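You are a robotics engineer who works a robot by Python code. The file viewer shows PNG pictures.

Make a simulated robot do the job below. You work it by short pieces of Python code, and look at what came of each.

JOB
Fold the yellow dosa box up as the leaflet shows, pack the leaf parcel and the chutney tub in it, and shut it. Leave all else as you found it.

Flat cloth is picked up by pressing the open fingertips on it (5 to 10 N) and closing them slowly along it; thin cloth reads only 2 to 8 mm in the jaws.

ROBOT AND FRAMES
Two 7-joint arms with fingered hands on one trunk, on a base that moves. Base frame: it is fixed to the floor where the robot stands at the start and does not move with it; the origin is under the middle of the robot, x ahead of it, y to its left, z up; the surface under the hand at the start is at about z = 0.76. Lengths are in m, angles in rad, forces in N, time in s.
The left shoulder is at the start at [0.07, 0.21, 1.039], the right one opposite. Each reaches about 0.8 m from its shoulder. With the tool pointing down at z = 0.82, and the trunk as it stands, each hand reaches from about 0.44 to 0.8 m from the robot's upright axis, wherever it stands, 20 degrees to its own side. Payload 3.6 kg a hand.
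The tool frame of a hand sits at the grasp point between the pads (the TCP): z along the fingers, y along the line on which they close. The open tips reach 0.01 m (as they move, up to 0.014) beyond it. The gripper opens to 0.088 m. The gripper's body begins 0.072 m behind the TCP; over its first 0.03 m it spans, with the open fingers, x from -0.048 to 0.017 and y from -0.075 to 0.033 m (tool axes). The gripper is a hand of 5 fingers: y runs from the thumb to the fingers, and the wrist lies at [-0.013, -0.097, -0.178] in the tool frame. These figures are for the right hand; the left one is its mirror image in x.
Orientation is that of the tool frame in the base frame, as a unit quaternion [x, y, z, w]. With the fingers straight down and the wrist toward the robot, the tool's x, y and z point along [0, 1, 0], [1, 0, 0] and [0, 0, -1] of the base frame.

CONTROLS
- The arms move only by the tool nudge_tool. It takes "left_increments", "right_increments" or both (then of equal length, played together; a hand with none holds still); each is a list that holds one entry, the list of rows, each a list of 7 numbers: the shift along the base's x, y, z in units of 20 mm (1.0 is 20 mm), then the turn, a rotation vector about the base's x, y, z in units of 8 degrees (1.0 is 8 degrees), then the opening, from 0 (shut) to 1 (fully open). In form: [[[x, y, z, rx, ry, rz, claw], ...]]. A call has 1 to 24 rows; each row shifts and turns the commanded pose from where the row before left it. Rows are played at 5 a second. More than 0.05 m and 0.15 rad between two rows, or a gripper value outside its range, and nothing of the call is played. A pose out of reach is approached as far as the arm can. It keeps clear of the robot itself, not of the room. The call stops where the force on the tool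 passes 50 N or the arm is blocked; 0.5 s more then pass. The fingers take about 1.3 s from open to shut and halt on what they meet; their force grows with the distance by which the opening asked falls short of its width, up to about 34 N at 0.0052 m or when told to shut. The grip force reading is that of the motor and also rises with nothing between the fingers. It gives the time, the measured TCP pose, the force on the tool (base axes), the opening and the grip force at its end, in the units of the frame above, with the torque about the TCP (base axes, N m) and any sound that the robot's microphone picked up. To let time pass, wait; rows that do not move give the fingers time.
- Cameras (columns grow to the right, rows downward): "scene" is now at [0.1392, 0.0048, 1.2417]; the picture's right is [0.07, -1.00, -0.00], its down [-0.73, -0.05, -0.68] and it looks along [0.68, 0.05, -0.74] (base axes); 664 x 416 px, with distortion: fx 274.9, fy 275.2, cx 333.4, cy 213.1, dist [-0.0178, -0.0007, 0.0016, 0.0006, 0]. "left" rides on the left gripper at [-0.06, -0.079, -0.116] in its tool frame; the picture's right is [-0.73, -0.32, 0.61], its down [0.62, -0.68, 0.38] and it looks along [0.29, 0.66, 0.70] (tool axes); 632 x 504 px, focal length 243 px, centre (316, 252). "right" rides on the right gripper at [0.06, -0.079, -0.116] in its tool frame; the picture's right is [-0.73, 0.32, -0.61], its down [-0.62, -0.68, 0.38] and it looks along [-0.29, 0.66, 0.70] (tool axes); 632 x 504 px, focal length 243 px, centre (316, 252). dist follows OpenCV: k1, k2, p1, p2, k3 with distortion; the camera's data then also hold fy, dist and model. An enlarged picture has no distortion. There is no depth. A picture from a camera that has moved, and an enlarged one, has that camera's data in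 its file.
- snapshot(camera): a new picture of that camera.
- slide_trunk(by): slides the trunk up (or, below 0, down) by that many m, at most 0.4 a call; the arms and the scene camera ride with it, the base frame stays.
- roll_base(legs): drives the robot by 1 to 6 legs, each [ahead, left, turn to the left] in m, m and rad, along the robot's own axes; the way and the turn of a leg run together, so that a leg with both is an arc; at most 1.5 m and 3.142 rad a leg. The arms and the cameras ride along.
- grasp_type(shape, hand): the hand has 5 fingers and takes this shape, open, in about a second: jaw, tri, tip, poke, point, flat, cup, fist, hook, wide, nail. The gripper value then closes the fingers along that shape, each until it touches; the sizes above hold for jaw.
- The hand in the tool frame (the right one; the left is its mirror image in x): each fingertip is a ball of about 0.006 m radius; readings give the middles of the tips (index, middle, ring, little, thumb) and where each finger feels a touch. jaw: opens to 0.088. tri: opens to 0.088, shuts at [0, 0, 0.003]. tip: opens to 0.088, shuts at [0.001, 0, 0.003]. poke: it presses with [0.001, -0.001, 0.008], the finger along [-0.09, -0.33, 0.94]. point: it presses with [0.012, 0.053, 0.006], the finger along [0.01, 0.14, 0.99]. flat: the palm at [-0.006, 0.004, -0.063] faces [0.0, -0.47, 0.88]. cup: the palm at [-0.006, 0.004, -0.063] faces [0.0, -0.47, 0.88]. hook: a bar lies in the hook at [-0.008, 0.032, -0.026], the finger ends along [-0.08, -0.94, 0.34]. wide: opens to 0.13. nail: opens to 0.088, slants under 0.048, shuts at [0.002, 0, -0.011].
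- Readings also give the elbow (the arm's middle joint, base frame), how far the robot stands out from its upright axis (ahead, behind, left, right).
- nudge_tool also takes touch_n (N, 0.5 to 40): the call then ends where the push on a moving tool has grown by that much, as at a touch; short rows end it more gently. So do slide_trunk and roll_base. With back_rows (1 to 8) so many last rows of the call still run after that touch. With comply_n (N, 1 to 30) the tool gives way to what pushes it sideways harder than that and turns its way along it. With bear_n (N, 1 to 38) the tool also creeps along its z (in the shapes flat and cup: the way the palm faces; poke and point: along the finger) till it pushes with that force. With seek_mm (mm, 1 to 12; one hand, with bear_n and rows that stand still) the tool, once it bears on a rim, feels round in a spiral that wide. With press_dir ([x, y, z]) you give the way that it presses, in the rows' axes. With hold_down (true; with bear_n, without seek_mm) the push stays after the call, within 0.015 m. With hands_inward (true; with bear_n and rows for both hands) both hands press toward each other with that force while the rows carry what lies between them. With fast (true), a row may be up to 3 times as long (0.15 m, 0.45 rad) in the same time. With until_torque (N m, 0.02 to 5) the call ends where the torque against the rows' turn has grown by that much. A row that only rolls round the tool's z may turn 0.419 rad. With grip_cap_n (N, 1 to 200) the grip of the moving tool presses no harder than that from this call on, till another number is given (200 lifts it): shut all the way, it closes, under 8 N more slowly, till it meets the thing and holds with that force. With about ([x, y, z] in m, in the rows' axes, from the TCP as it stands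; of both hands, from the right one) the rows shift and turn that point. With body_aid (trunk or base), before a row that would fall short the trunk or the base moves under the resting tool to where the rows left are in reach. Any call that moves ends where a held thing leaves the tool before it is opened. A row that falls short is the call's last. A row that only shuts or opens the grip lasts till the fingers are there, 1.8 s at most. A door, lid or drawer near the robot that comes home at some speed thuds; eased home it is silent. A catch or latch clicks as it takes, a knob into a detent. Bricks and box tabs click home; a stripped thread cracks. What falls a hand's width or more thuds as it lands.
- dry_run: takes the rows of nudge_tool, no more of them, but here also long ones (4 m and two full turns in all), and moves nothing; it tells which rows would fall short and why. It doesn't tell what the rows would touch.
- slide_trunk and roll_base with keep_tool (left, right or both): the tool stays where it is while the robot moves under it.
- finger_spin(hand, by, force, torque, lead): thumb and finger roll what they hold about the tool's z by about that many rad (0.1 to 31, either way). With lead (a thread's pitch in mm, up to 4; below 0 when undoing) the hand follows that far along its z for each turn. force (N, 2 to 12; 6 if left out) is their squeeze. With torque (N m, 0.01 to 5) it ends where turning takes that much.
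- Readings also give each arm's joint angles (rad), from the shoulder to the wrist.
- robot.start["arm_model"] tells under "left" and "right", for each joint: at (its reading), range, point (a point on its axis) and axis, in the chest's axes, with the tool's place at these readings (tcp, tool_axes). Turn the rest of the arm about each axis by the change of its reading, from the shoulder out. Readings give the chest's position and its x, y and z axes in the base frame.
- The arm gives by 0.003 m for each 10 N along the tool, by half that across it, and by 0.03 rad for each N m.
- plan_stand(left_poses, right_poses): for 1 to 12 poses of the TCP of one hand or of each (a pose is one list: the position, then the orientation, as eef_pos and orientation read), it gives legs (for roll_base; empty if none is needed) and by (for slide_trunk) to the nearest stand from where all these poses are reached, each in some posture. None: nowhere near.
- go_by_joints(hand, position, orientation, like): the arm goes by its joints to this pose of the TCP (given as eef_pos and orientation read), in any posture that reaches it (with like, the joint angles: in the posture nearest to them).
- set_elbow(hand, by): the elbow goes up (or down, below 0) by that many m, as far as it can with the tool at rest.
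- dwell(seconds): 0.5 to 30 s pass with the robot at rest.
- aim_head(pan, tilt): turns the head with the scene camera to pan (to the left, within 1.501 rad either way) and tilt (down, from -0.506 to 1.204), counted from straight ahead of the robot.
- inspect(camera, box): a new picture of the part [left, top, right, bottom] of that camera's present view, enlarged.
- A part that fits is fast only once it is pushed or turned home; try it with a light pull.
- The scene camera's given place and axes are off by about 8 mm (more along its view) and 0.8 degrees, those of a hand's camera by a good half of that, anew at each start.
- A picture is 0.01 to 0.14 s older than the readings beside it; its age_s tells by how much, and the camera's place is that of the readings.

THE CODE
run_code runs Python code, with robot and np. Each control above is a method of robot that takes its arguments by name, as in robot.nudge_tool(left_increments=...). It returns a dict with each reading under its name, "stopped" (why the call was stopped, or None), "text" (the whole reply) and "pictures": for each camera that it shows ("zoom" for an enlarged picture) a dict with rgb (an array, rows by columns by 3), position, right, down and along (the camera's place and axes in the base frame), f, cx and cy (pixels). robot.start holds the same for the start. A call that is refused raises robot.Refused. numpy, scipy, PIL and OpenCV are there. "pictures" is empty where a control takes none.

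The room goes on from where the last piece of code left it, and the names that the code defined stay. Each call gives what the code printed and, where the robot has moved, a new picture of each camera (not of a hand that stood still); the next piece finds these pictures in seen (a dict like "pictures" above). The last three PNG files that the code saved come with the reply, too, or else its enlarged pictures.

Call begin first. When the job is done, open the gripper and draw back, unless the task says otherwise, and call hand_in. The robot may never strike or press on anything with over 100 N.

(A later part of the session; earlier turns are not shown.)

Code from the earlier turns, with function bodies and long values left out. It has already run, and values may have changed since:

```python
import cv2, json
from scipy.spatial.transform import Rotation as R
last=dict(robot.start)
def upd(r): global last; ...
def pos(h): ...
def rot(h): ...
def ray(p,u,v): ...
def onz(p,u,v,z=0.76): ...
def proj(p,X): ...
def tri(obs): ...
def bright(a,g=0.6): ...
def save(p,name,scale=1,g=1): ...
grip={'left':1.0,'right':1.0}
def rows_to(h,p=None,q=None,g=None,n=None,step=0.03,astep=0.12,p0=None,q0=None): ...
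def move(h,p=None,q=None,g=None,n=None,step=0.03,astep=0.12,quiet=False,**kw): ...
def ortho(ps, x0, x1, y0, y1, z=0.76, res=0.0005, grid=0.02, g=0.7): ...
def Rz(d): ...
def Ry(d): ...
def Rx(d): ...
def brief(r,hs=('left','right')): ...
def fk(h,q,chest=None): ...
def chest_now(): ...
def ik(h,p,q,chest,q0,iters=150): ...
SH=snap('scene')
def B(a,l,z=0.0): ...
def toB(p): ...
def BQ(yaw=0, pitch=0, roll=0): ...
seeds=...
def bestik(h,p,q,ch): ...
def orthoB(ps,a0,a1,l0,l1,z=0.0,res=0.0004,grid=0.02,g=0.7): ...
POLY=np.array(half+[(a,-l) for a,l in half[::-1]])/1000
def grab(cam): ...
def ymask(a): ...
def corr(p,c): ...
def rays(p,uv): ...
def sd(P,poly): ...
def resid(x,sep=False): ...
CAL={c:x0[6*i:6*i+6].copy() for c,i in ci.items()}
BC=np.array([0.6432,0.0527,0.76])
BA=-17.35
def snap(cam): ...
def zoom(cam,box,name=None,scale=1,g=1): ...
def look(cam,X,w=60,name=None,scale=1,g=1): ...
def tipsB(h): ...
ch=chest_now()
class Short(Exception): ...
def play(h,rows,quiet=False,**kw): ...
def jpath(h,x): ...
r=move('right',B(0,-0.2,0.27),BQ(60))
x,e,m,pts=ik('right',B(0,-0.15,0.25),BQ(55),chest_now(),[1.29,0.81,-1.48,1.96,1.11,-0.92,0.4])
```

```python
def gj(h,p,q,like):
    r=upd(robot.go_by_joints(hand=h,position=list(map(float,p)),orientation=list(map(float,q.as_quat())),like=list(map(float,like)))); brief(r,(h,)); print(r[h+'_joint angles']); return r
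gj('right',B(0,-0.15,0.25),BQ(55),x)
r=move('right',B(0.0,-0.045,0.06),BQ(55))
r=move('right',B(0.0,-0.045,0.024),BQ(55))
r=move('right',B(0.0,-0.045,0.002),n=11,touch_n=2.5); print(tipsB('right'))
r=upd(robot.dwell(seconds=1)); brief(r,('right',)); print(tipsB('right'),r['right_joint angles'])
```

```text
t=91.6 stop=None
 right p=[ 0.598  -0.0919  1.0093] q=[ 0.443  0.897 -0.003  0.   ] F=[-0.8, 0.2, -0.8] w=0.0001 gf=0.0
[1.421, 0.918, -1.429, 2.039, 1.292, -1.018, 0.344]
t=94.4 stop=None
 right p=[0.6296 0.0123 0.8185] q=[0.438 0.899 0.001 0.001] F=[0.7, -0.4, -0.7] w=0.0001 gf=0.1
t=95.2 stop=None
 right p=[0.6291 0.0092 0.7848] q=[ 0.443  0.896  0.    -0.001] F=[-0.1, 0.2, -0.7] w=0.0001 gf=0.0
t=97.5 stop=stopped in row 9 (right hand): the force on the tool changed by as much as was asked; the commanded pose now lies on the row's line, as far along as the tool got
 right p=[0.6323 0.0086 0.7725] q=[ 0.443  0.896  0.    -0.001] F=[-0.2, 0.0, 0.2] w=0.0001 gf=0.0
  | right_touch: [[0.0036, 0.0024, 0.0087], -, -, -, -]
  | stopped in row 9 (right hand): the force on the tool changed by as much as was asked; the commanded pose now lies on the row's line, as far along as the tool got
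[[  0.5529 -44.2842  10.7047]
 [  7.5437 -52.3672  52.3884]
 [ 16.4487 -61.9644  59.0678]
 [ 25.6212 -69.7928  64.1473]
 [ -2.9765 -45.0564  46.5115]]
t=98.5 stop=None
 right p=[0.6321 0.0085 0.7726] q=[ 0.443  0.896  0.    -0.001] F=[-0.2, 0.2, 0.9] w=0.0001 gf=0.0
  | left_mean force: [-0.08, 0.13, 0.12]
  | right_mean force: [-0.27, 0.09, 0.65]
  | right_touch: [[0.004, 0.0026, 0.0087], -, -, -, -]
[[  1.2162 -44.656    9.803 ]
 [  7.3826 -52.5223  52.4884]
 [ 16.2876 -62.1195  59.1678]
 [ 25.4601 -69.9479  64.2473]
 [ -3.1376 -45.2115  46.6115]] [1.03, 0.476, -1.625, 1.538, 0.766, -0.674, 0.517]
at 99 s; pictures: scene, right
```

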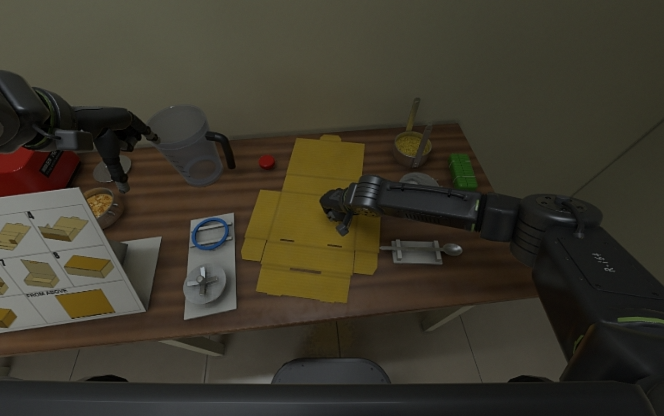

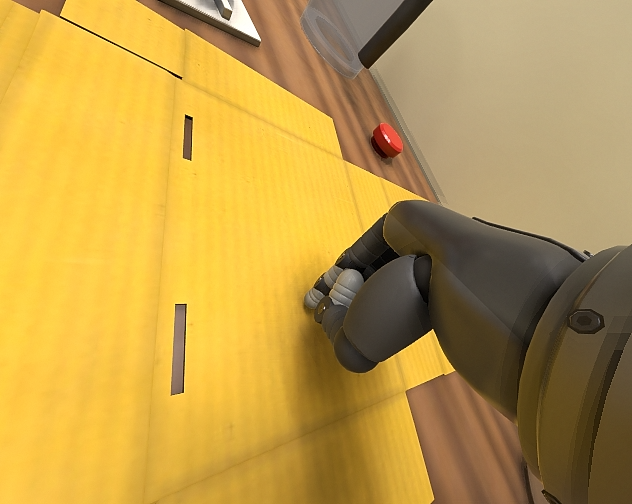

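```python
BC[2]=0.762
def still(h,n=3,g=None): return [[0,0,0,0,0,0,float(grip[h] if g is None else g)] for _ in range(n)]
r=play('right',still('right',6),bear_n=10,hold_down=True)
r=move('left',B(-0.03,0.17,0.20),BQ(-60),g=0.52)
TH={'left':np.array(last['left_fingertips'][4])}
print(last['left_fingertips'])
def at(h,off,X,q): return np.array(X)-q.apply(off)
qL=BQ(-75,3)
r=move('left',at('left',TH['left'],B(0.0,0.187,0.05),qL),qL); print(tipsB('left'),r['left_joint angles'],r['left_elbow'])
```

```text
t=100.4 stop=None
 right p=[0.6323 0.0084 0.7723] q=[0.443 0.896 0.005 0.   ] F=[1.5, 1.9, 10.3] w=0.0001 gf=0.1
  | left_mean force: [0.12, 0.02, 0.11]
  | right_mean force: [1.2, 1.77, 8.58]
  | right_still pressing with: 10
  | right_touch: [[0.0044, 0.0023, 0.0087], -, -, -, -]
t=102.8 stop=None
 left p=[0.6643 0.2245 0.9618] q=[0.994 0.11  0.    0.002] F=[-0.7, -0.3, 0.2] w=0.0451 gf=0.0
  | right_still pressing with: 10
  | right_touch: [[0.0053, -0.0071, 0.0059], -, -, -, -]
[[-0.0003, 0.0279, -0.0103], [0.0075, -0.0032, -0.0397], [0.0205, -0.0058, -0.0466], [0.0306, -0.0062, -0.0524], [-0.0009, -0.0289, -0.0104]]
t=104.6 stop=None
 left p=[0.6981 0.2006 0.8038] q=[ 0.999 -0.02  -0.001  0.026] F=[0.0, 0.6, -0.1] w=0.0453 gf=0.1
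  | right_still pressing with: 10
  | right_touch: [[0.0058, -0.0068, 0.0061], -, -, -, -]
[[ 15.1161 131.079   53.5381]
 [ 14.2097 164.5811  81.2725]
 [ 26.002  170.8135  88.0154]
 [ 35.5786 174.1156  93.777 ]
 [ -0.2007 185.7036  50.6829]] [1.197, 0.752, -1.705, 1.199, 2.229, -0.827, -1.412] [0.4887, 0.4413, 1.1103]
at 105 s; pictures: scene, right, left
```

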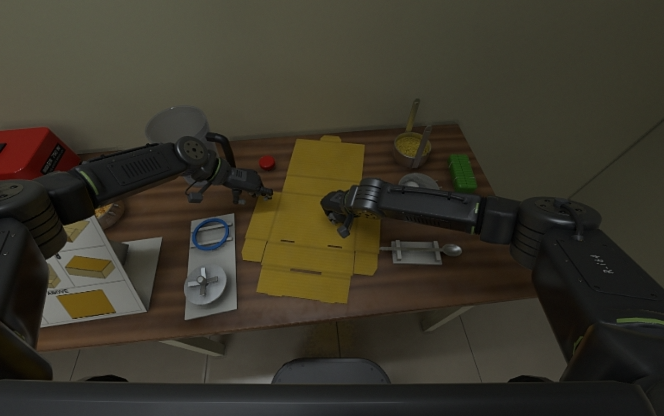

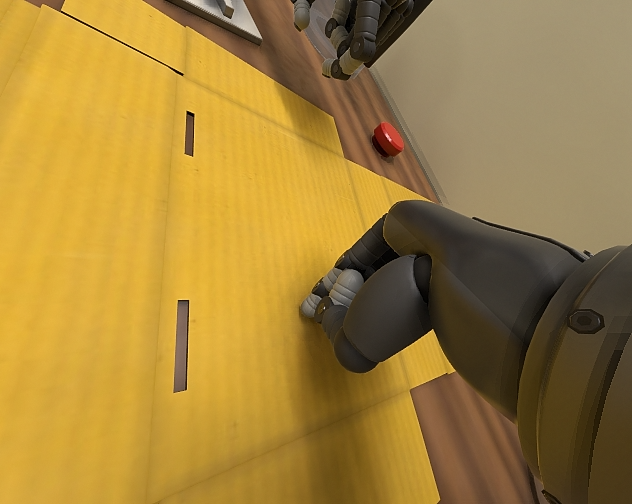

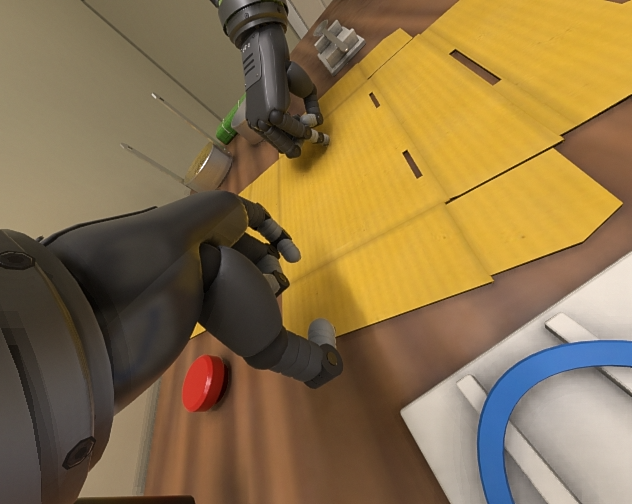

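```python
sc=snap('scene'); SHc=corr(SH,CAL['scene'])
print(tri([(sc,225,138),(SHc,255,166)]),tri([(sc,232,167),(SHc,258,188)]))
print('wrist',fk('left',last['left_joint angles'],chest_now())[2][5])
def overlay(p,segs,name,scale=2,g=0.7):
    a=bright(p['rgb'],g); a=cv2.resize(a,None,fx=scale,fy=scale,interpolation=cv2.INTER_CUBIC)
    for s_ in segs:
        uv=(proj(p,np.array(s_))+0.5)*scale-0.5
        cv2.polylines(a,[np.int32(uv*16)],True,(0,60,255),1,cv2.LINE_AA,4)
    if name: save(a,name)
    return a
flat=lambda:[[B(a,l,0.002) for a,l in POLY*1.0065]]
r=move('left',at('left',TH['left'],B(0.0,0.188,0.016),qL),qL)
r=move('left',pos('left')-[0,0,0.014],n=10,touch_n=2.0); print(tipsB('left'))
overlay(look('left',B(0,0.17,0),110),flat(),'a.png')
```

```text
(array([0.8169, 0.2459, 0.9307]), [np.float64(0.0026252166516330176), np.float64(0.002625216651632736)]) (array([0.8037, 0.2544, 0.8408]), [np.float64(0.0015158728986817143), np.float64(0.001515872898681719)])
wrist [0.7133 0.3057 0.9771]
t=105.7 stop=None
 left p=[0.6989 0.2024 0.7695] q=[ 0.999 -0.019 -0.001  0.026] F=[0.0, 1.7, 0.0] w=0.0453 gf=0.1
  | right_still pressing with: 10
  | right_touch: [[0.0059, -0.0068, 0.0046], -, -, -, -]
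t=108.6 stop=stopped in row 10 (left hand): the force on the tool changed by as much as was asked; the commanded pose now lies on the row's line, as far along as the tool got
 left p=[0.6993 0.2028 0.7574] q=[ 0.999 -0.019  0.     0.026] F=[0.5, -0.4, 0.2] w=0.0460 gf=0.1
  | right_still pressing with: 10
  | right_touch: [[0.0056, -0.0069, 0.0054], -, -, -, -]
  | stopped in row 10 (left hand): the force on the tool changed by as much as was asked; the commanded pose now lies on the row's line, as far along as the tool got
[[ 15.9426 132.4177   7.7981]
 [ 14.6107 167.0294  34.8873]
 [ 26.3777 173.2823  41.6556]
 [ 35.9366 176.6008  47.437 ]
 [  0.2143 188.139    4.2823]]
at 109 s; pictures: scene, left, a.png
```

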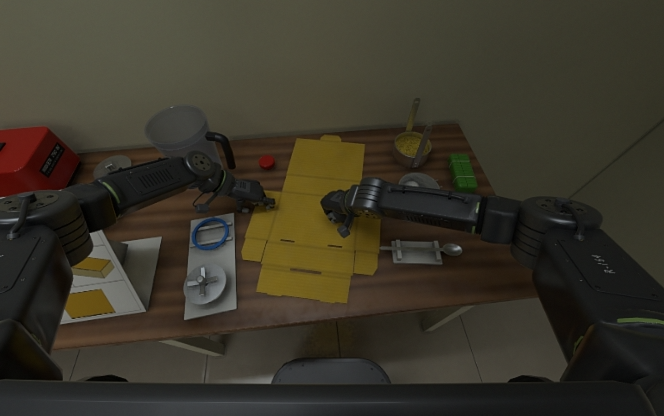

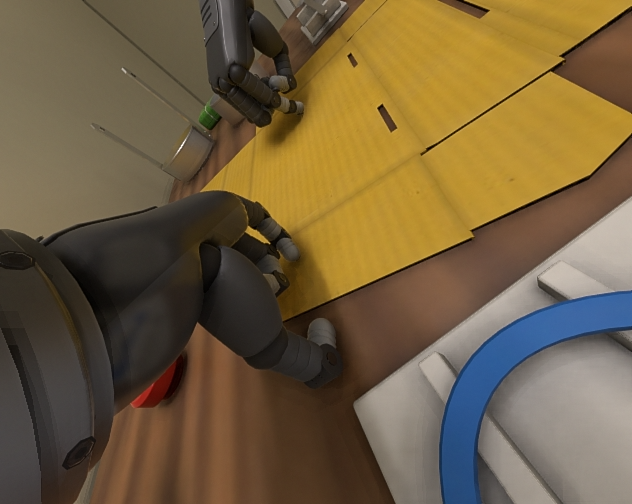

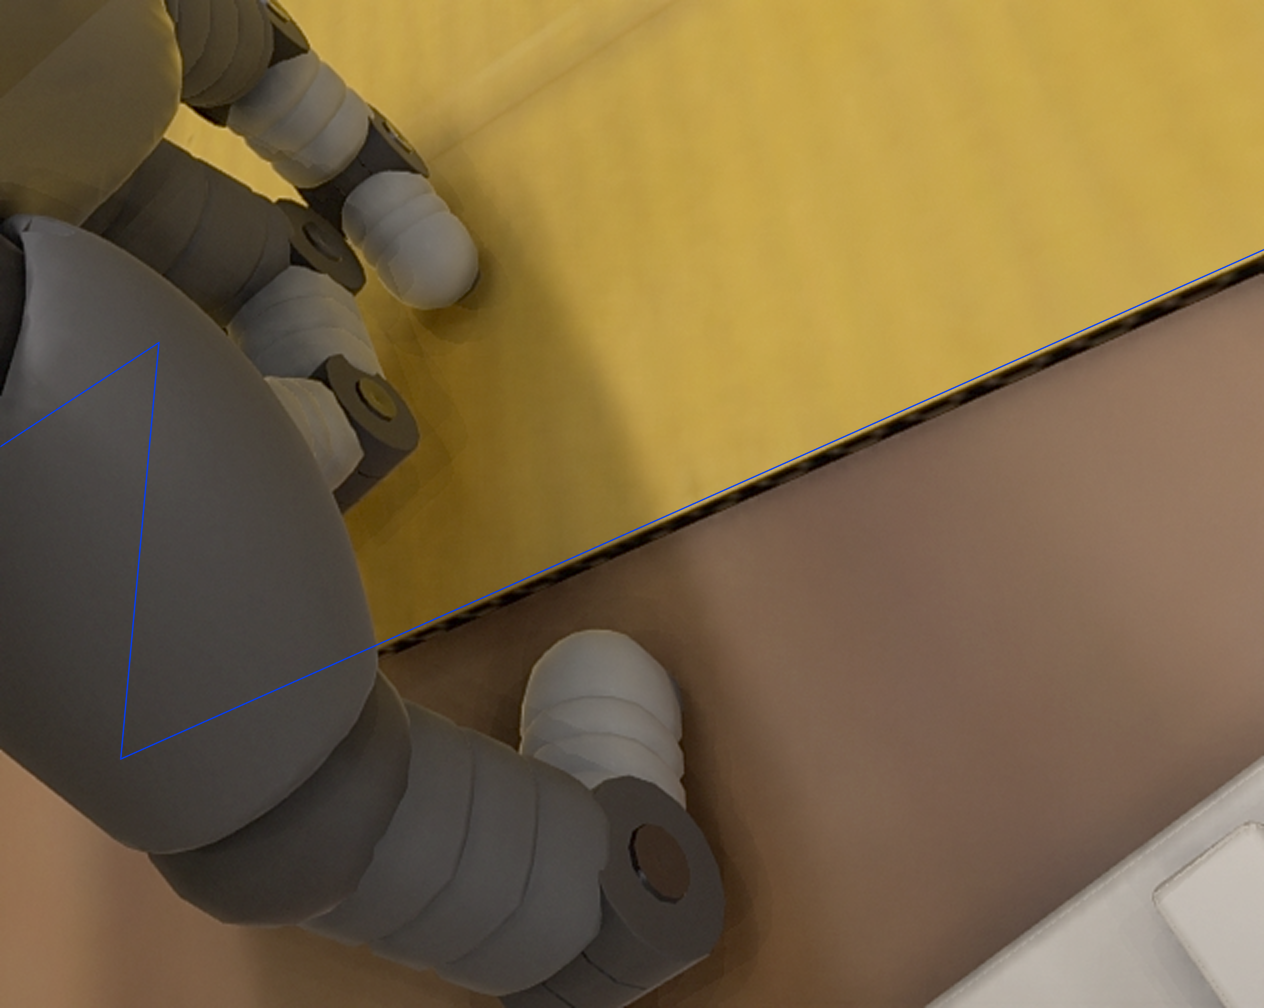

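```python
def dB(a,l,z=0): return Rz(BA).apply([a,l,z])
r=play('left',still('left',5),bear_n=3,press_dir=[0,0,-1]); print(tipsB('left')[[0,4]])
for i in range(3):
    r=move('left',pos('left')+dB(0,-0.005),n=3,bear_n=3,press_dir=[0,0,-1]); print(tipsB('left')[[0,4]])
overlay(look('left',B(0,0.17,0),110),flat(),'a.png')
```

```text
t=109.7 stop=None
 left p=[0.6997 0.2025 0.7572] q=[ 0.999 -0.019  0.     0.026] F=[0.8, 0.8, 2.9] w=0.0455 gf=0.0
  | left_mean force: [0.32, -0.05, 2.37]
  | left_touch: [[-0.0028, 0.0272, -0.0037], -, -, -, [0.0013, -0.0267, -0.0039]]
  | right_mean force: [2.32, 1.9, 10.27]
  | right_still pressing with: 10
  | right_touch: [[0.0053, -0.0071, 0.0046], -, -, -, -]
[[ 16.4139 132.2506   7.5981]
 [  1.4445 189.7568   4.5048]]
t=111.0 stop=None
 left p=[0.6982 0.1992 0.758 ] q=[ 0.999 -0.018  0.     0.026] F=[-0.8, 1.2, 2.3] w=0.0450 gf=0.0
  | left_touch: [[-0.0029, 0.0272, -0.0038], -, -, -, -]
  | right_still pressing with: 10
  | right_touch: [[0.0059, -0.006, 0.0059], -, -, -, -]
[[ 15.9662 130.0094   8.5306]
 [  0.9374 186.1441   5.3047]]
t=112.1 stop=None
 left p=[0.6966 0.1941 0.7574] q=[ 0.999 -0.019  0.001  0.026] F=[0.3, 0.8, 3.4] w=0.0458 gf=0.0
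  | left_touch: [[-0.0032, 0.0278, -0.0041], -, -, -, -]
  | right_still pressing with: 10
  | right_touch: [[0.0059, -0.0072, 0.006], -, -, -, -]
[[ 16.2091 123.452    7.2927]
 [  0.971  180.8089   4.7065]]
t=113.0 stop=None
 left p=[0.6954 0.1898 0.7579] q=[ 0.999 -0.019  0.001  0.026] F=[0.3, 2.5, 3.1] w=0.0468 gf=0.1
  | left_touch: [[-0.0028, 0.0275, -0.0039], -, -, -, [-0.0031, -0.0271, -0.0056]]
  | right_still pressing with: 10
  | right_touch: [[0.0064, -0.0072, 0.0048], -, -, -, -]
[[ 16.0513 118.5391   8.6112]
 [  0.6743 176.0329   5.4152]]
at 113 s; pictures: scene, left, a.png
```

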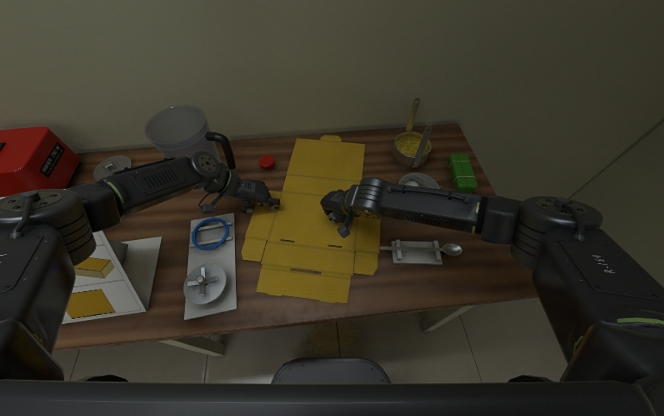

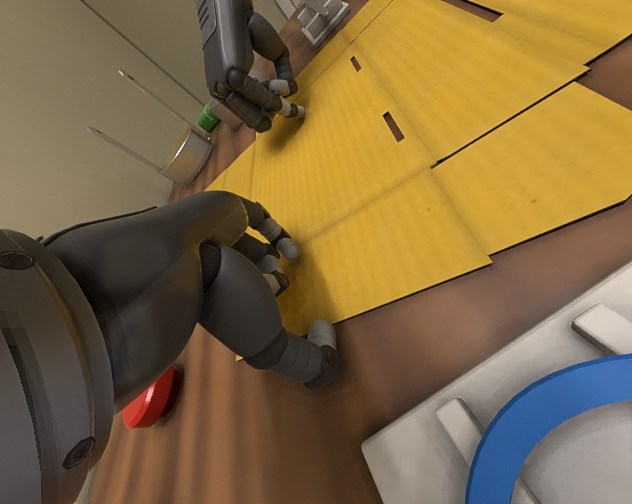

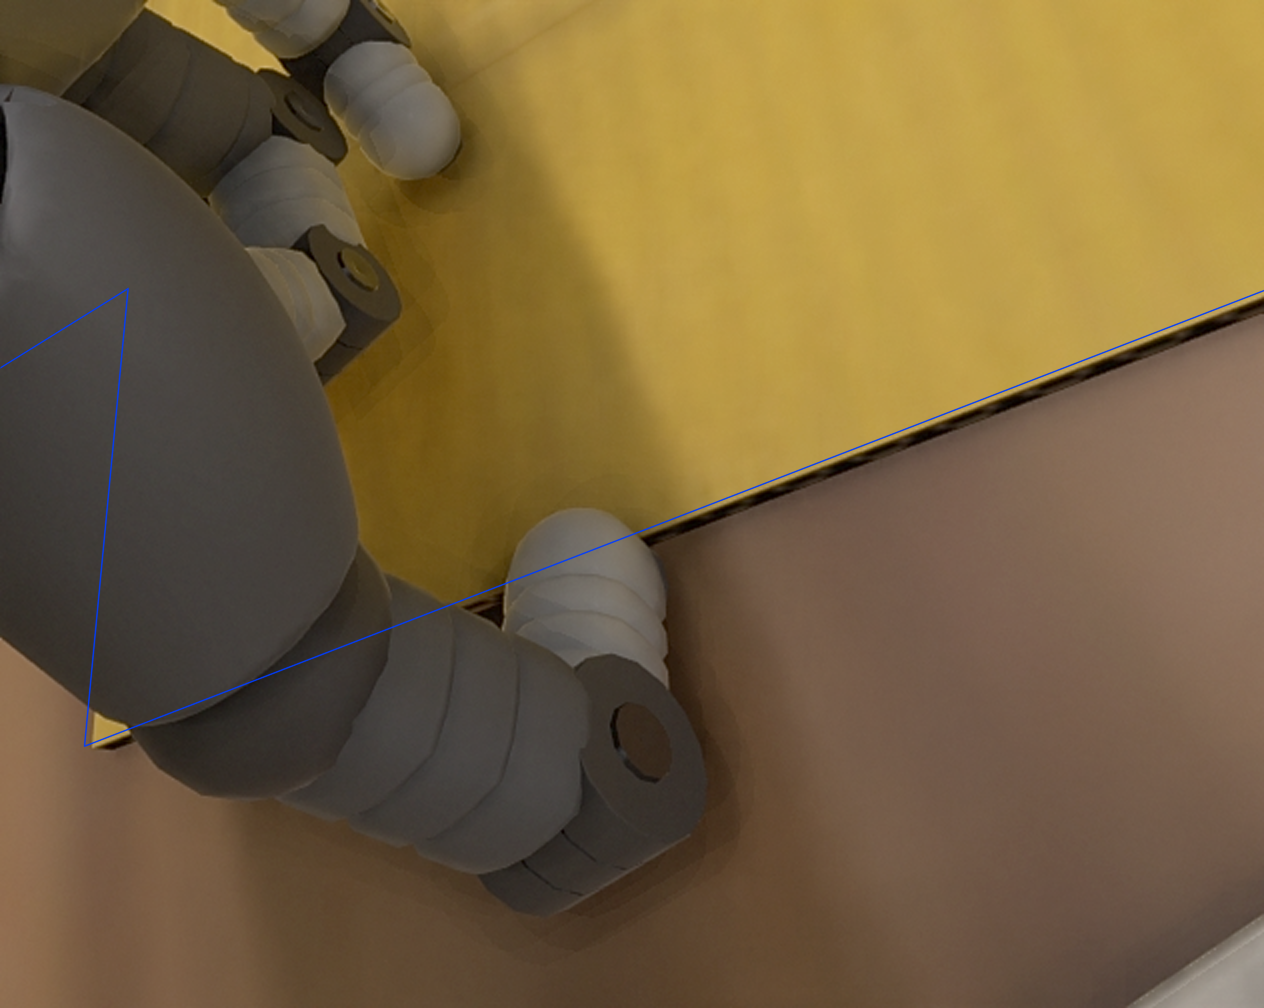

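```python
pd=list(map(float,dB(0,-1)))
r=play('left',still('left',5),bear_n=4,press_dir=pd); print(tipsB('left')[[0,4]])
r=move('left',pos('left')+dB(0,0,0.008),n=8,bear_n=4,press_dir=pd); print(tipsB('left')[[0,4]])
overlay(look('left',B(0,0.17,0),110),flat(),'a.png')
```

```text
t=114.8 stop=None
 left p=[0.695  0.1899 0.7578] q=[ 1.    -0.019  0.     0.025] F=[0.5, 4.8, 3.5] w=0.0457 gf=0.0
  | left_mean force: [0.97, 4.09, 4.25]
  | left_touch: [[-0.0027, 0.0265, -0.0038], -, -, -, [-0.0033, -0.0262, -0.0064]]
  | right_mean force: [1.21, 0.43, 10.33]
  | right_still pressing with: 10
  | right_touch: [[0.0068, -0.0071, 0.0061], -, -, -, -]
[[ 15.671  118.4973   8.4542]
 [  0.2869 175.9957   5.3774]]
t=117.0 stop=None
 left p=[0.6954 0.1894 0.7633] q=[ 0.999 -0.021  0.     0.026] F=[0.7, 3.3, -1.4] w=0.0467 gf=0.1
  | left_touch: [-, -, -, -, [-0.0053, -0.0263, -0.0041]]
  | right_still pressing with: 10
  | right_touch: [[0.0061, -0.0085, 0.0041], -, -, -, -]
[[ 16.2068 118.4414  13.2986]
 [  0.598  174.2245  10.2822]]
at 117 s; pictures: scene, left, a.png
```

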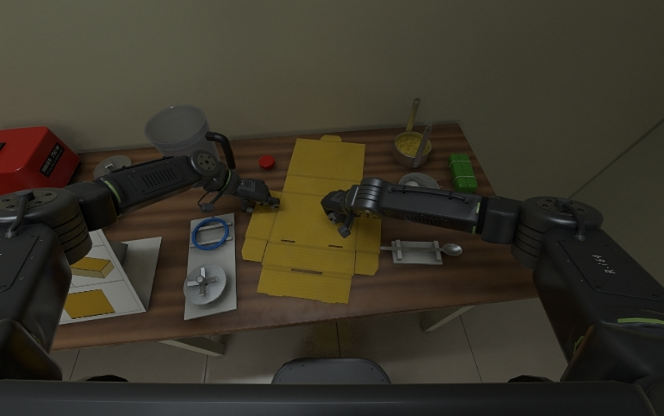

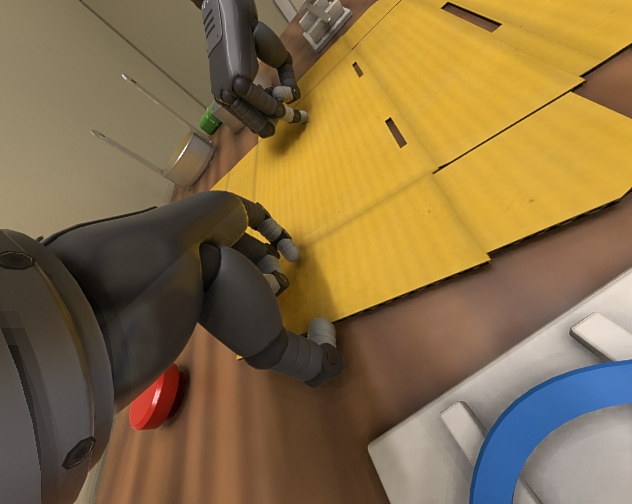

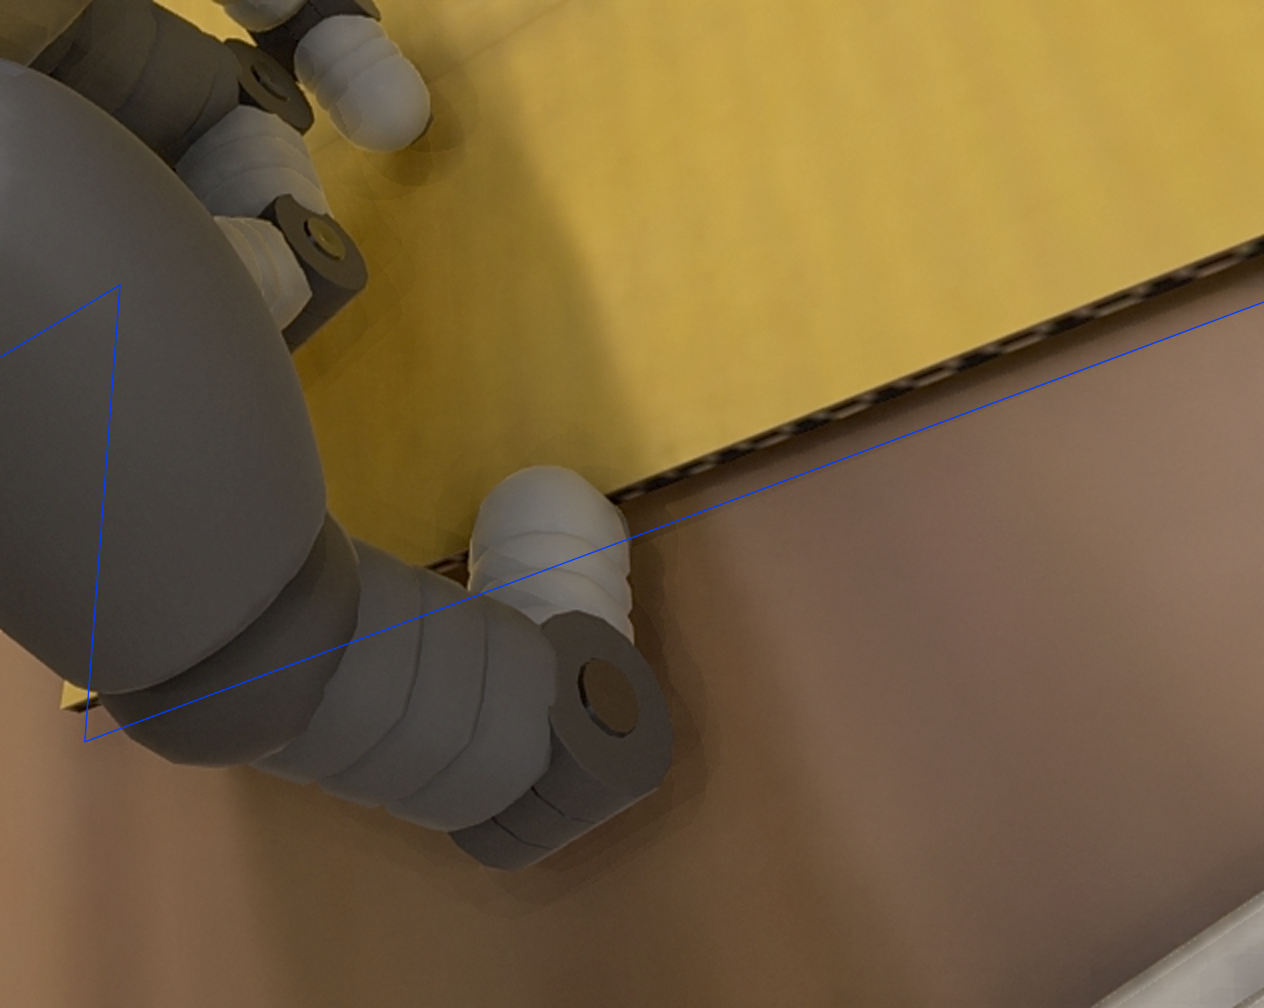

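```python
def arc_rows(h,center,axis,deg,n,turn=1.0,g=None):
    p0=pos(h); q0=rot(h); rows=[]; axis=np.array(axis,float)
    ref=p0 if turn==1.0 else p0+q0.apply(REF[h])
    off=q0.inv().apply(ref-p0); pp,qq=p0,q0
    for i in range(1,n+1):
        a=np.radians(deg)*i/n
        X=center+R.from_rotvec(axis*a).apply(ref-center); q=R.from_rotvec(axis*a*turn)*q0; p=X-q.apply(off)
        rows+=rows_to(h,p,q,g,1,p0=pp,q0=qq); pp,qq=p,q
    return rows
REF={}
th=5
for i in range(3):
    t=np.radians(th+5)
    pd=list(map(float,dB(0,-np.cos(t),-np.sin(t))))
    r=play('left',arc_rows('left',B(0,0.1112,0.002),dB(1,0),10,8),bear_n=4,press_dir=pd); th+=10
    tp=tipsB('left')[4]; print(tp,np.hypot(tp[1]-111.2,tp[2]-2))
    if np.hypot(tp[1]-111.2,tp[2]-2)<58: break
overlay(look('left',B(0,0.15,0.02),150),flat(),'a.png')
```

```text
t=119.3 stop=None
 left p=[0.6928 0.1828 0.7706] q=[ 0.998 -0.021  0.023 -0.059] F=[-0.2, 0.7, 0.1] w=0.0469 gf=0.1
  | right_still pressing with: 10
  | right_touch: [[0.006, -0.0079, 0.0045], -, -, -, -]
[  1.62   165.8687  23.123 ] 58.60756169725434
t=121.5 stop=None
 left p=[0.6895 0.174  0.7717] q=[ 0.989 -0.021  0.049 -0.141] F=[-0.5, 0.8, -0.2] w=0.0469 gf=0.0
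  | right_still pressing with: 10
  | right_touch: [[0.006, -0.008, 0.0049], -, -, -, -]
[  1.012  153.5853  28.6036] 50.04265166453661
at 122 s; pictures: scene, left, a.png
```

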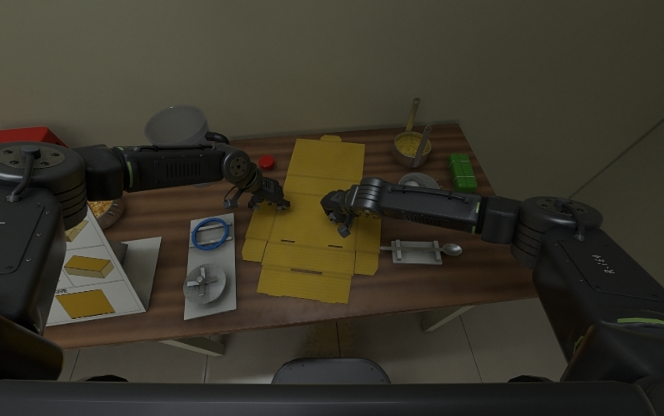

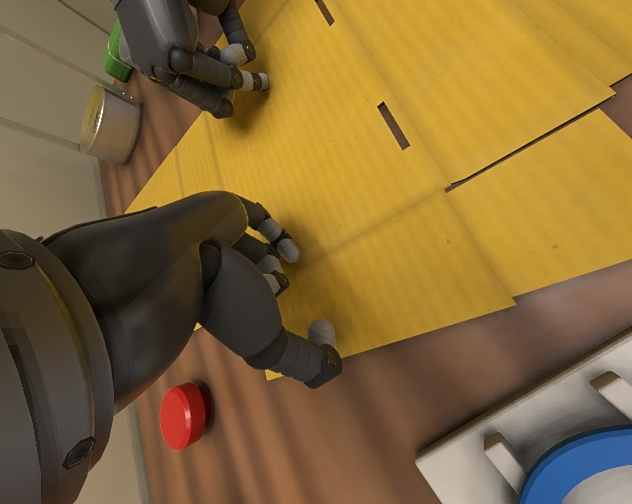

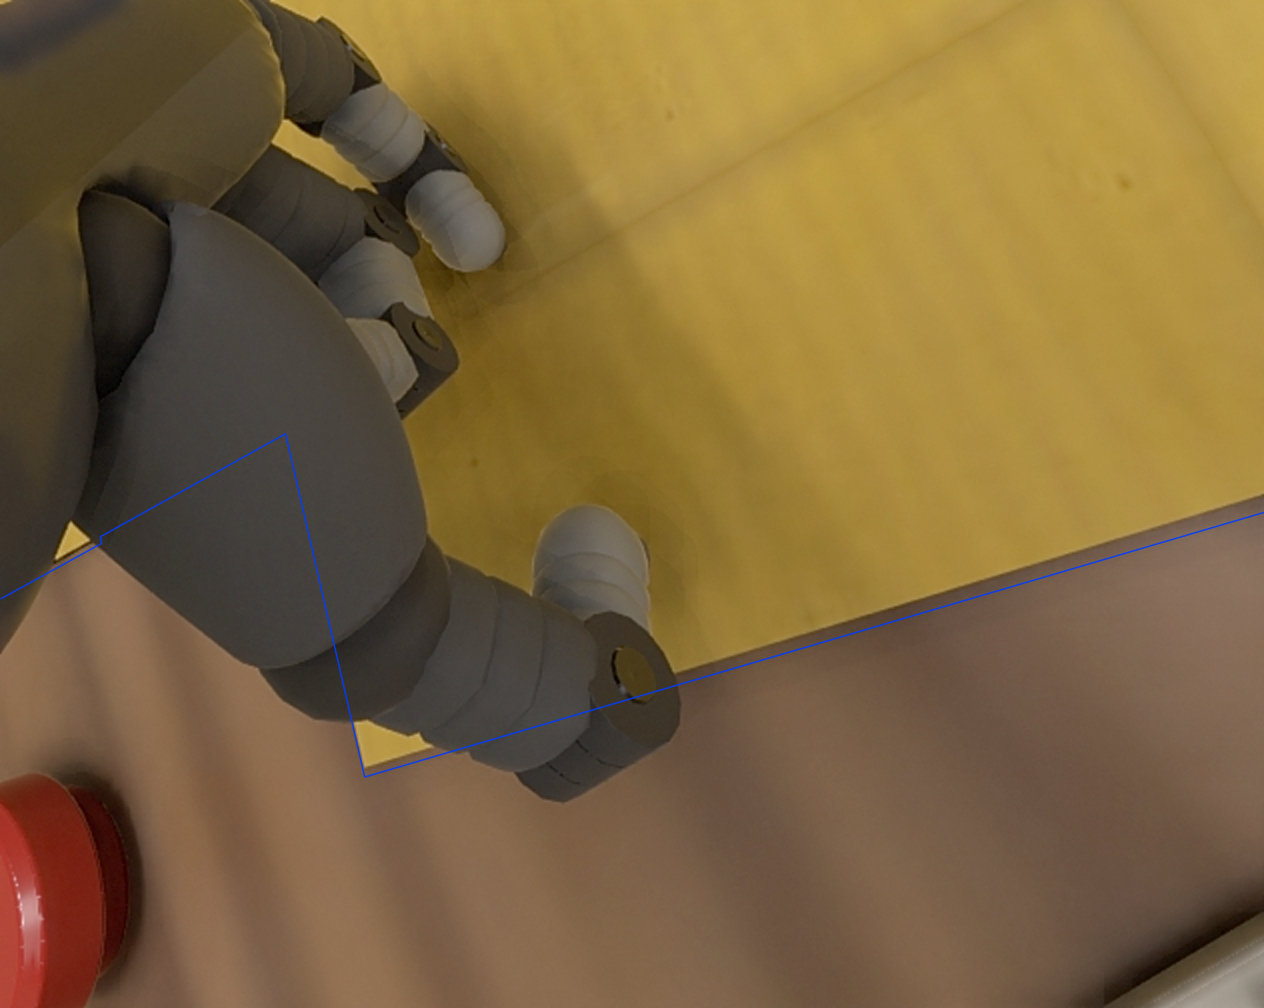

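```python
r=move('left',pos('left')+[0,0,0.015],quiet=True)
r=move('left',at('left',TH['left'],B(0.0,0.192,0.03),qL),qL)
r=move('left',at('left',TH['left'],B(0.0,0.192,0.012),qL),qL)
overlay(look('left',B(-0.03,0.17,0),110),flat(),'a.png')
overlay(look('right',B(-0.0,0.17,0),110),flat(),'b.png')
```

```text
t=123.6 stop=None
 left p=[0.6994 0.2066 0.7827] q=[ 0.999 -0.023 -0.001  0.027] F=[0.3, 0.2, -0.2] w=0.0469 gf=0.0
  | right_still pressing with: 10
  | right_touch: [[0.0063, -0.0072, 0.0051], -, -, -, -]
t=125.1 stop=None
 left p=[0.7    0.2059 0.7655] q=[ 0.999 -0.022 -0.001  0.027] F=[0.3, 0.1, -0.6] w=0.0469 gf=0.1
  | right_still pressing with: 10
  | right_touch: [[0.0063, -0.0082, 0.0048], -, -, -, -]
at 125 s; pictures: scene, left, a.png, b.png
```

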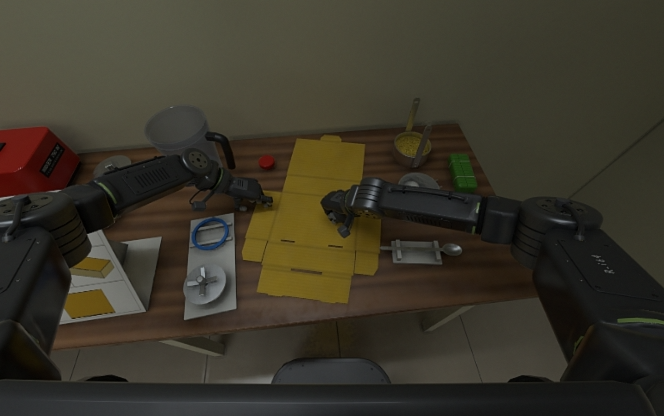

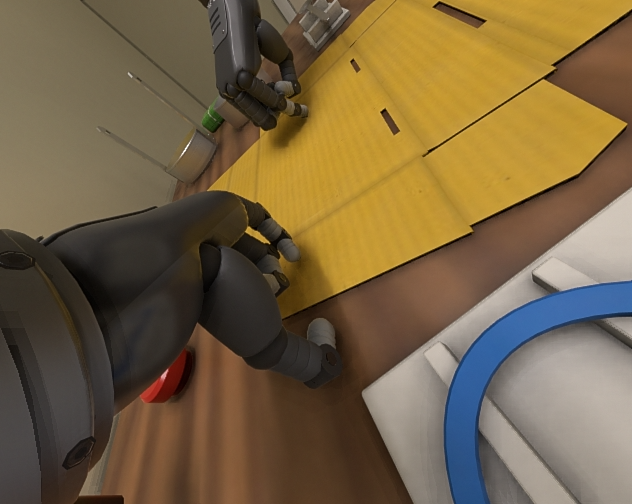

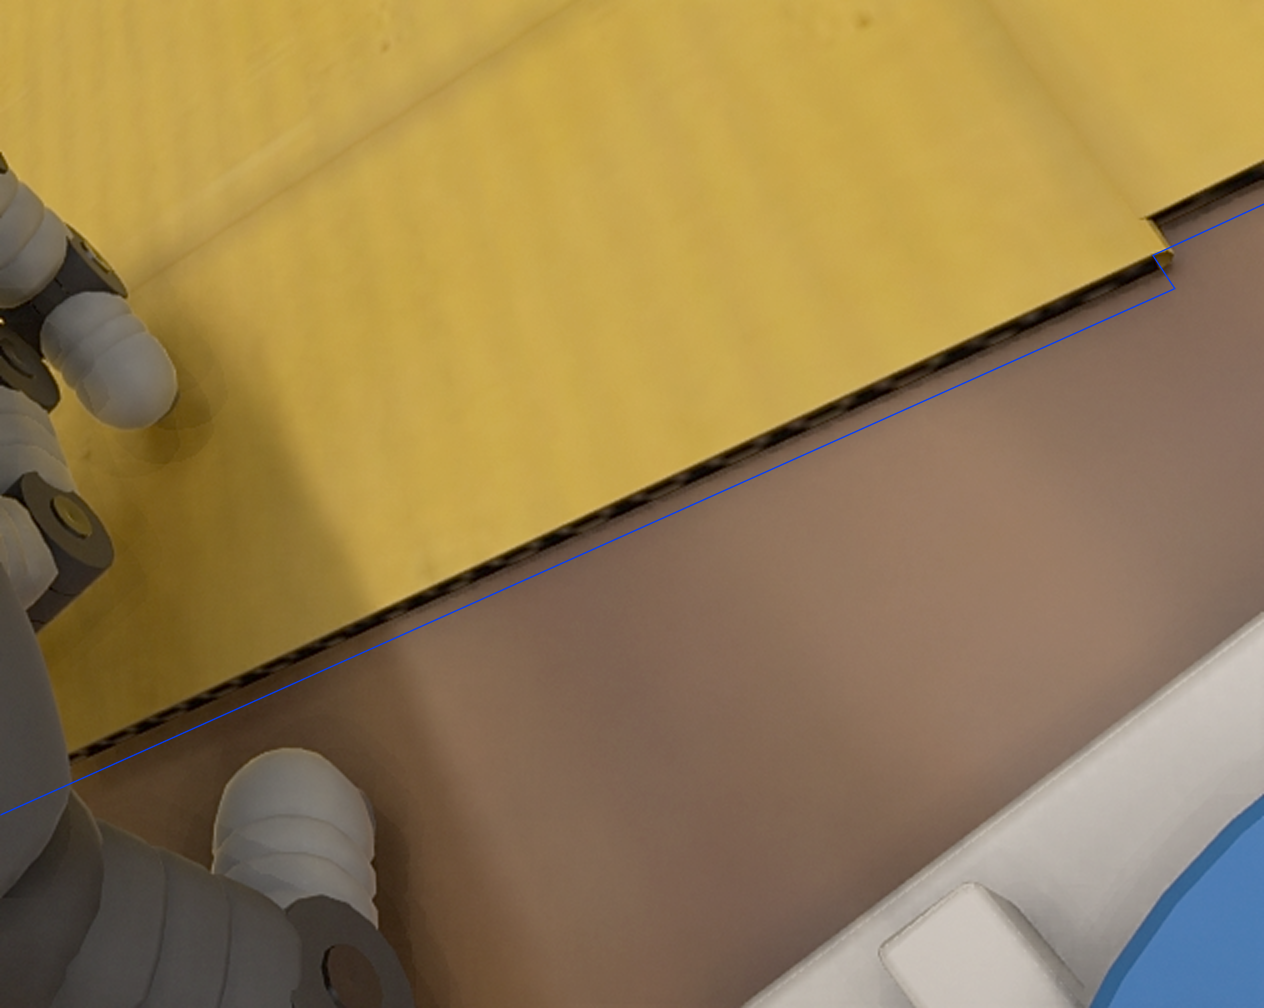

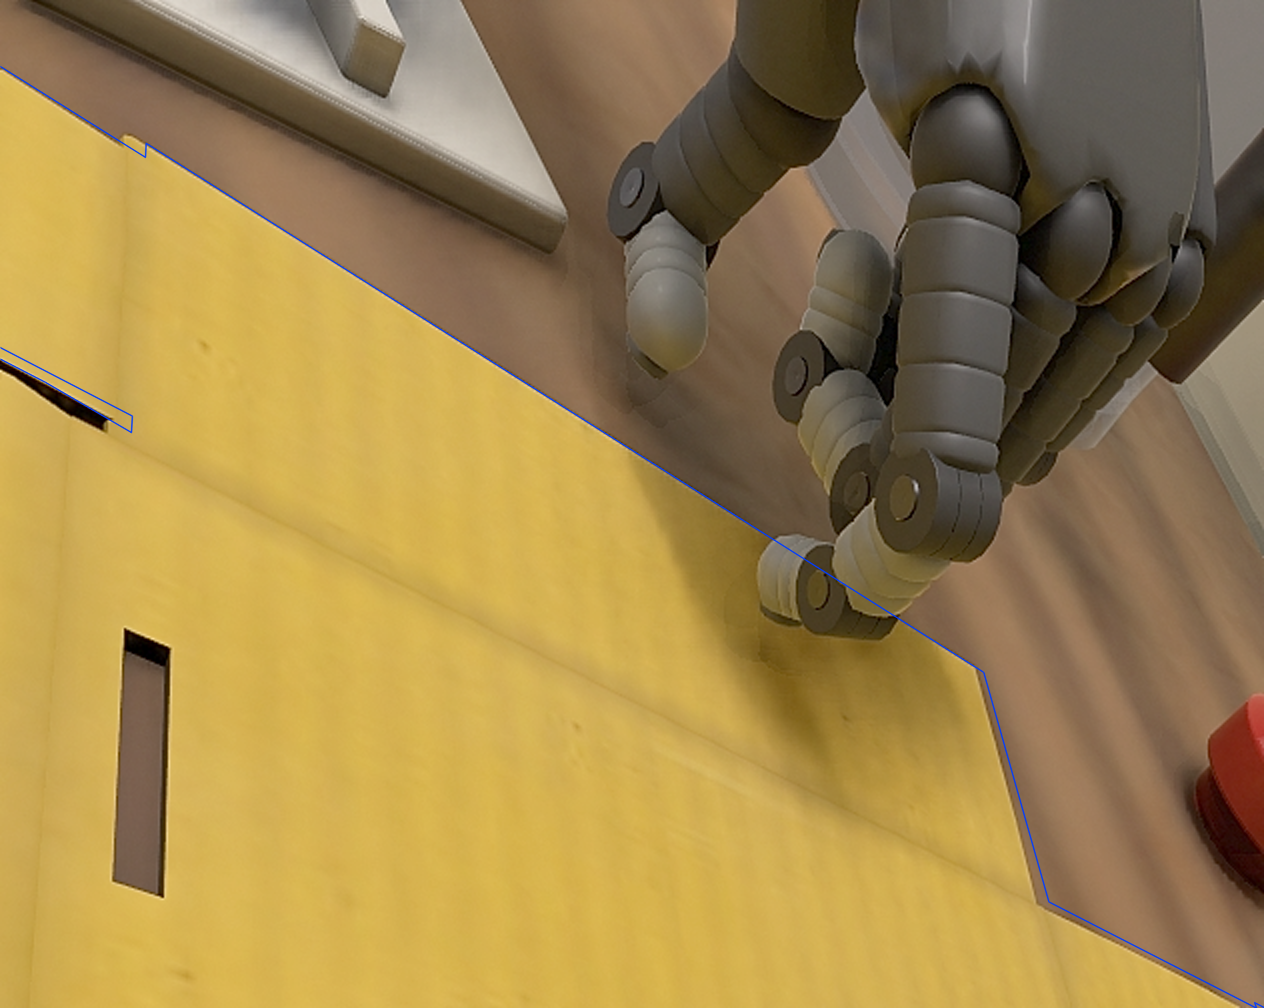

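```python
def st(r,h):
    tp=tipsB(h); print('   ',r['stopped'],'F(box)',Rz(-BA).apply(r[h+'_force']).round(1),'thumb',tp[4].round(1),'index',tp[0].round(1),'touch',r.get(h+'_touch'),'tip',r[h+'_fingertips'][4])
qL=BQ(-78,5)
r=move('left',at('left',TH['left'],B(0.0,0.184,0.008),qL),qL,quiet=True)
r=play('left',still('left',8),bear_n=2.5,press_dir=[0,0,-1],quiet=True); st(r,'left')
for i in range(3):
    r=move('left',pos('left')+dB(0,-0.004),n=3,bear_n=2.5,press_dir=[0,0,-1],quiet=True); st(r,'left')
overlay(look('left',B(-0.0,0.17,0),110),flat(),'a.png')
```

```text
None F(box) [-1.4  1.2  3.2] thumb [  3.  186.1   4.6] index [ 14.8 129.1   9.1] touch [None, None, None, None, [0.0026, -0.0258, -0.0034]] tip [0.0008, -0.0293, -0.0111]
    None F(box) [-1.   1.7  3.5] thumb [  4.1 181.9   4.8] index [ 15.8 123.9   9.3] touch [None, None, None, None, [0.0022, -0.027, -0.0037]] tip [0.0011, -0.0303, -0.011]
    None F(box) [-0.2  0.4  0.4] thumb [  1.3 176.9   3.8] index [ 13.9 119.9   9. ] touch [None, None, None, None, [0.0031, -0.025, -0.0032]] tip [-0.0003, -0.0295, -0.0104]
    None F(box) [-0.3  4.7  5.5] thumb [  1.2 173.8   4.8] index [ 13.6 116.    9.5] touch [None, None, None, None, [0.0005, -0.0272, -0.0055]] tip [0.0002, -0.0302, -0.0108]
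at 132 s; pictures: scene, left, a.png
```

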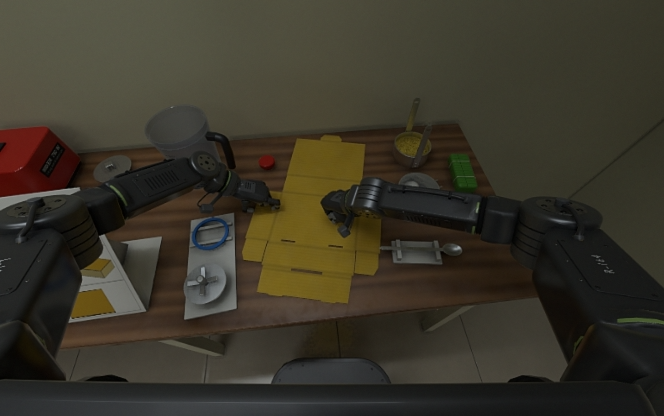

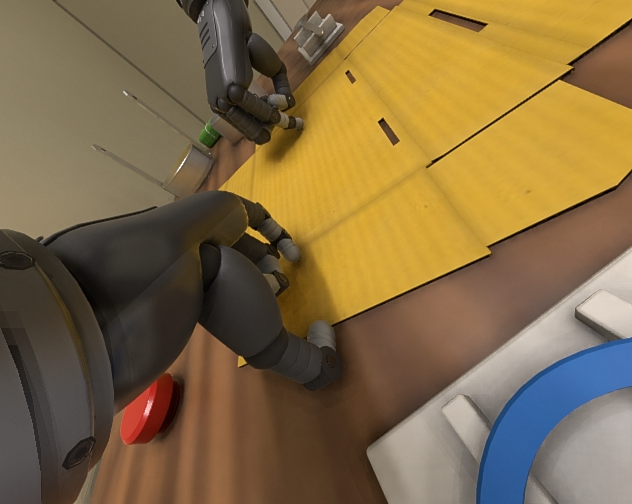

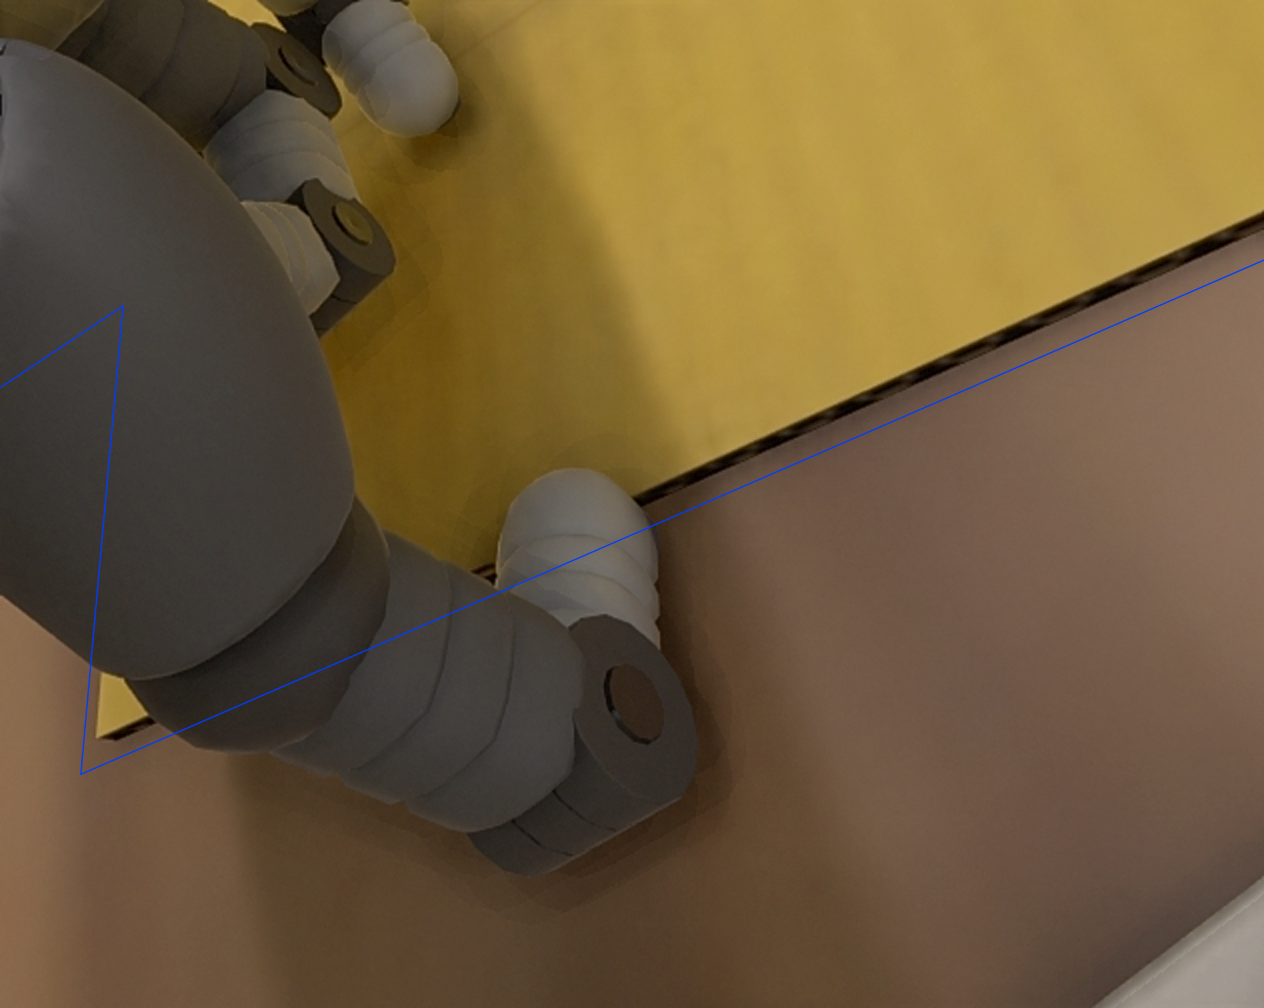

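```python
REF['left']=np.array([0,-0.0265,-0.004])
th=0
for i,d in enumerate((7,8,10,10)):
    t=np.radians(th+d/2)
    pd=list(map(float,dB(0,-np.cos(t),-np.sin(t))))
    r=play('left',arc_rows('left',B(0,0.108,0.001),dB(1,0),d,5,turn=0),bear_n=6.5,press_dir=pd,quiet=True); th+=d
    st(r,'left')
    if r.get('left_touch') is None: break
overlay(look('left',B(0,0.15,0.02),150),flat(),'a.png')
```

```text
None F(box) [-0.4  5.  -0.3] thumb [  1.6 173.5   9.4] index [ 14.2 116.5  14.9] touch [None, None, None, None, [-0.005, -0.0262, -0.0048]] tip [-0.0003, -0.0295, -0.0101]
    None F(box) [ 1.1  4.8 -1. ] thumb [  2.5 169.9  17.4] index [ 14.7 112.7  22.6] touch [None, None, None, None, [-0.0052, -0.0273, -0.0049]] tip [0.0002, -0.0296, -0.0104]
    None F(box) [ 0.8 -0.1  0. ] thumb [  1.2 160.7  27.8] index [ 14.3 103.9  32.3] touch None tip [-0.0006, -0.0293, -0.0111]
at 136 s; pictures: scene, left, a.png
```

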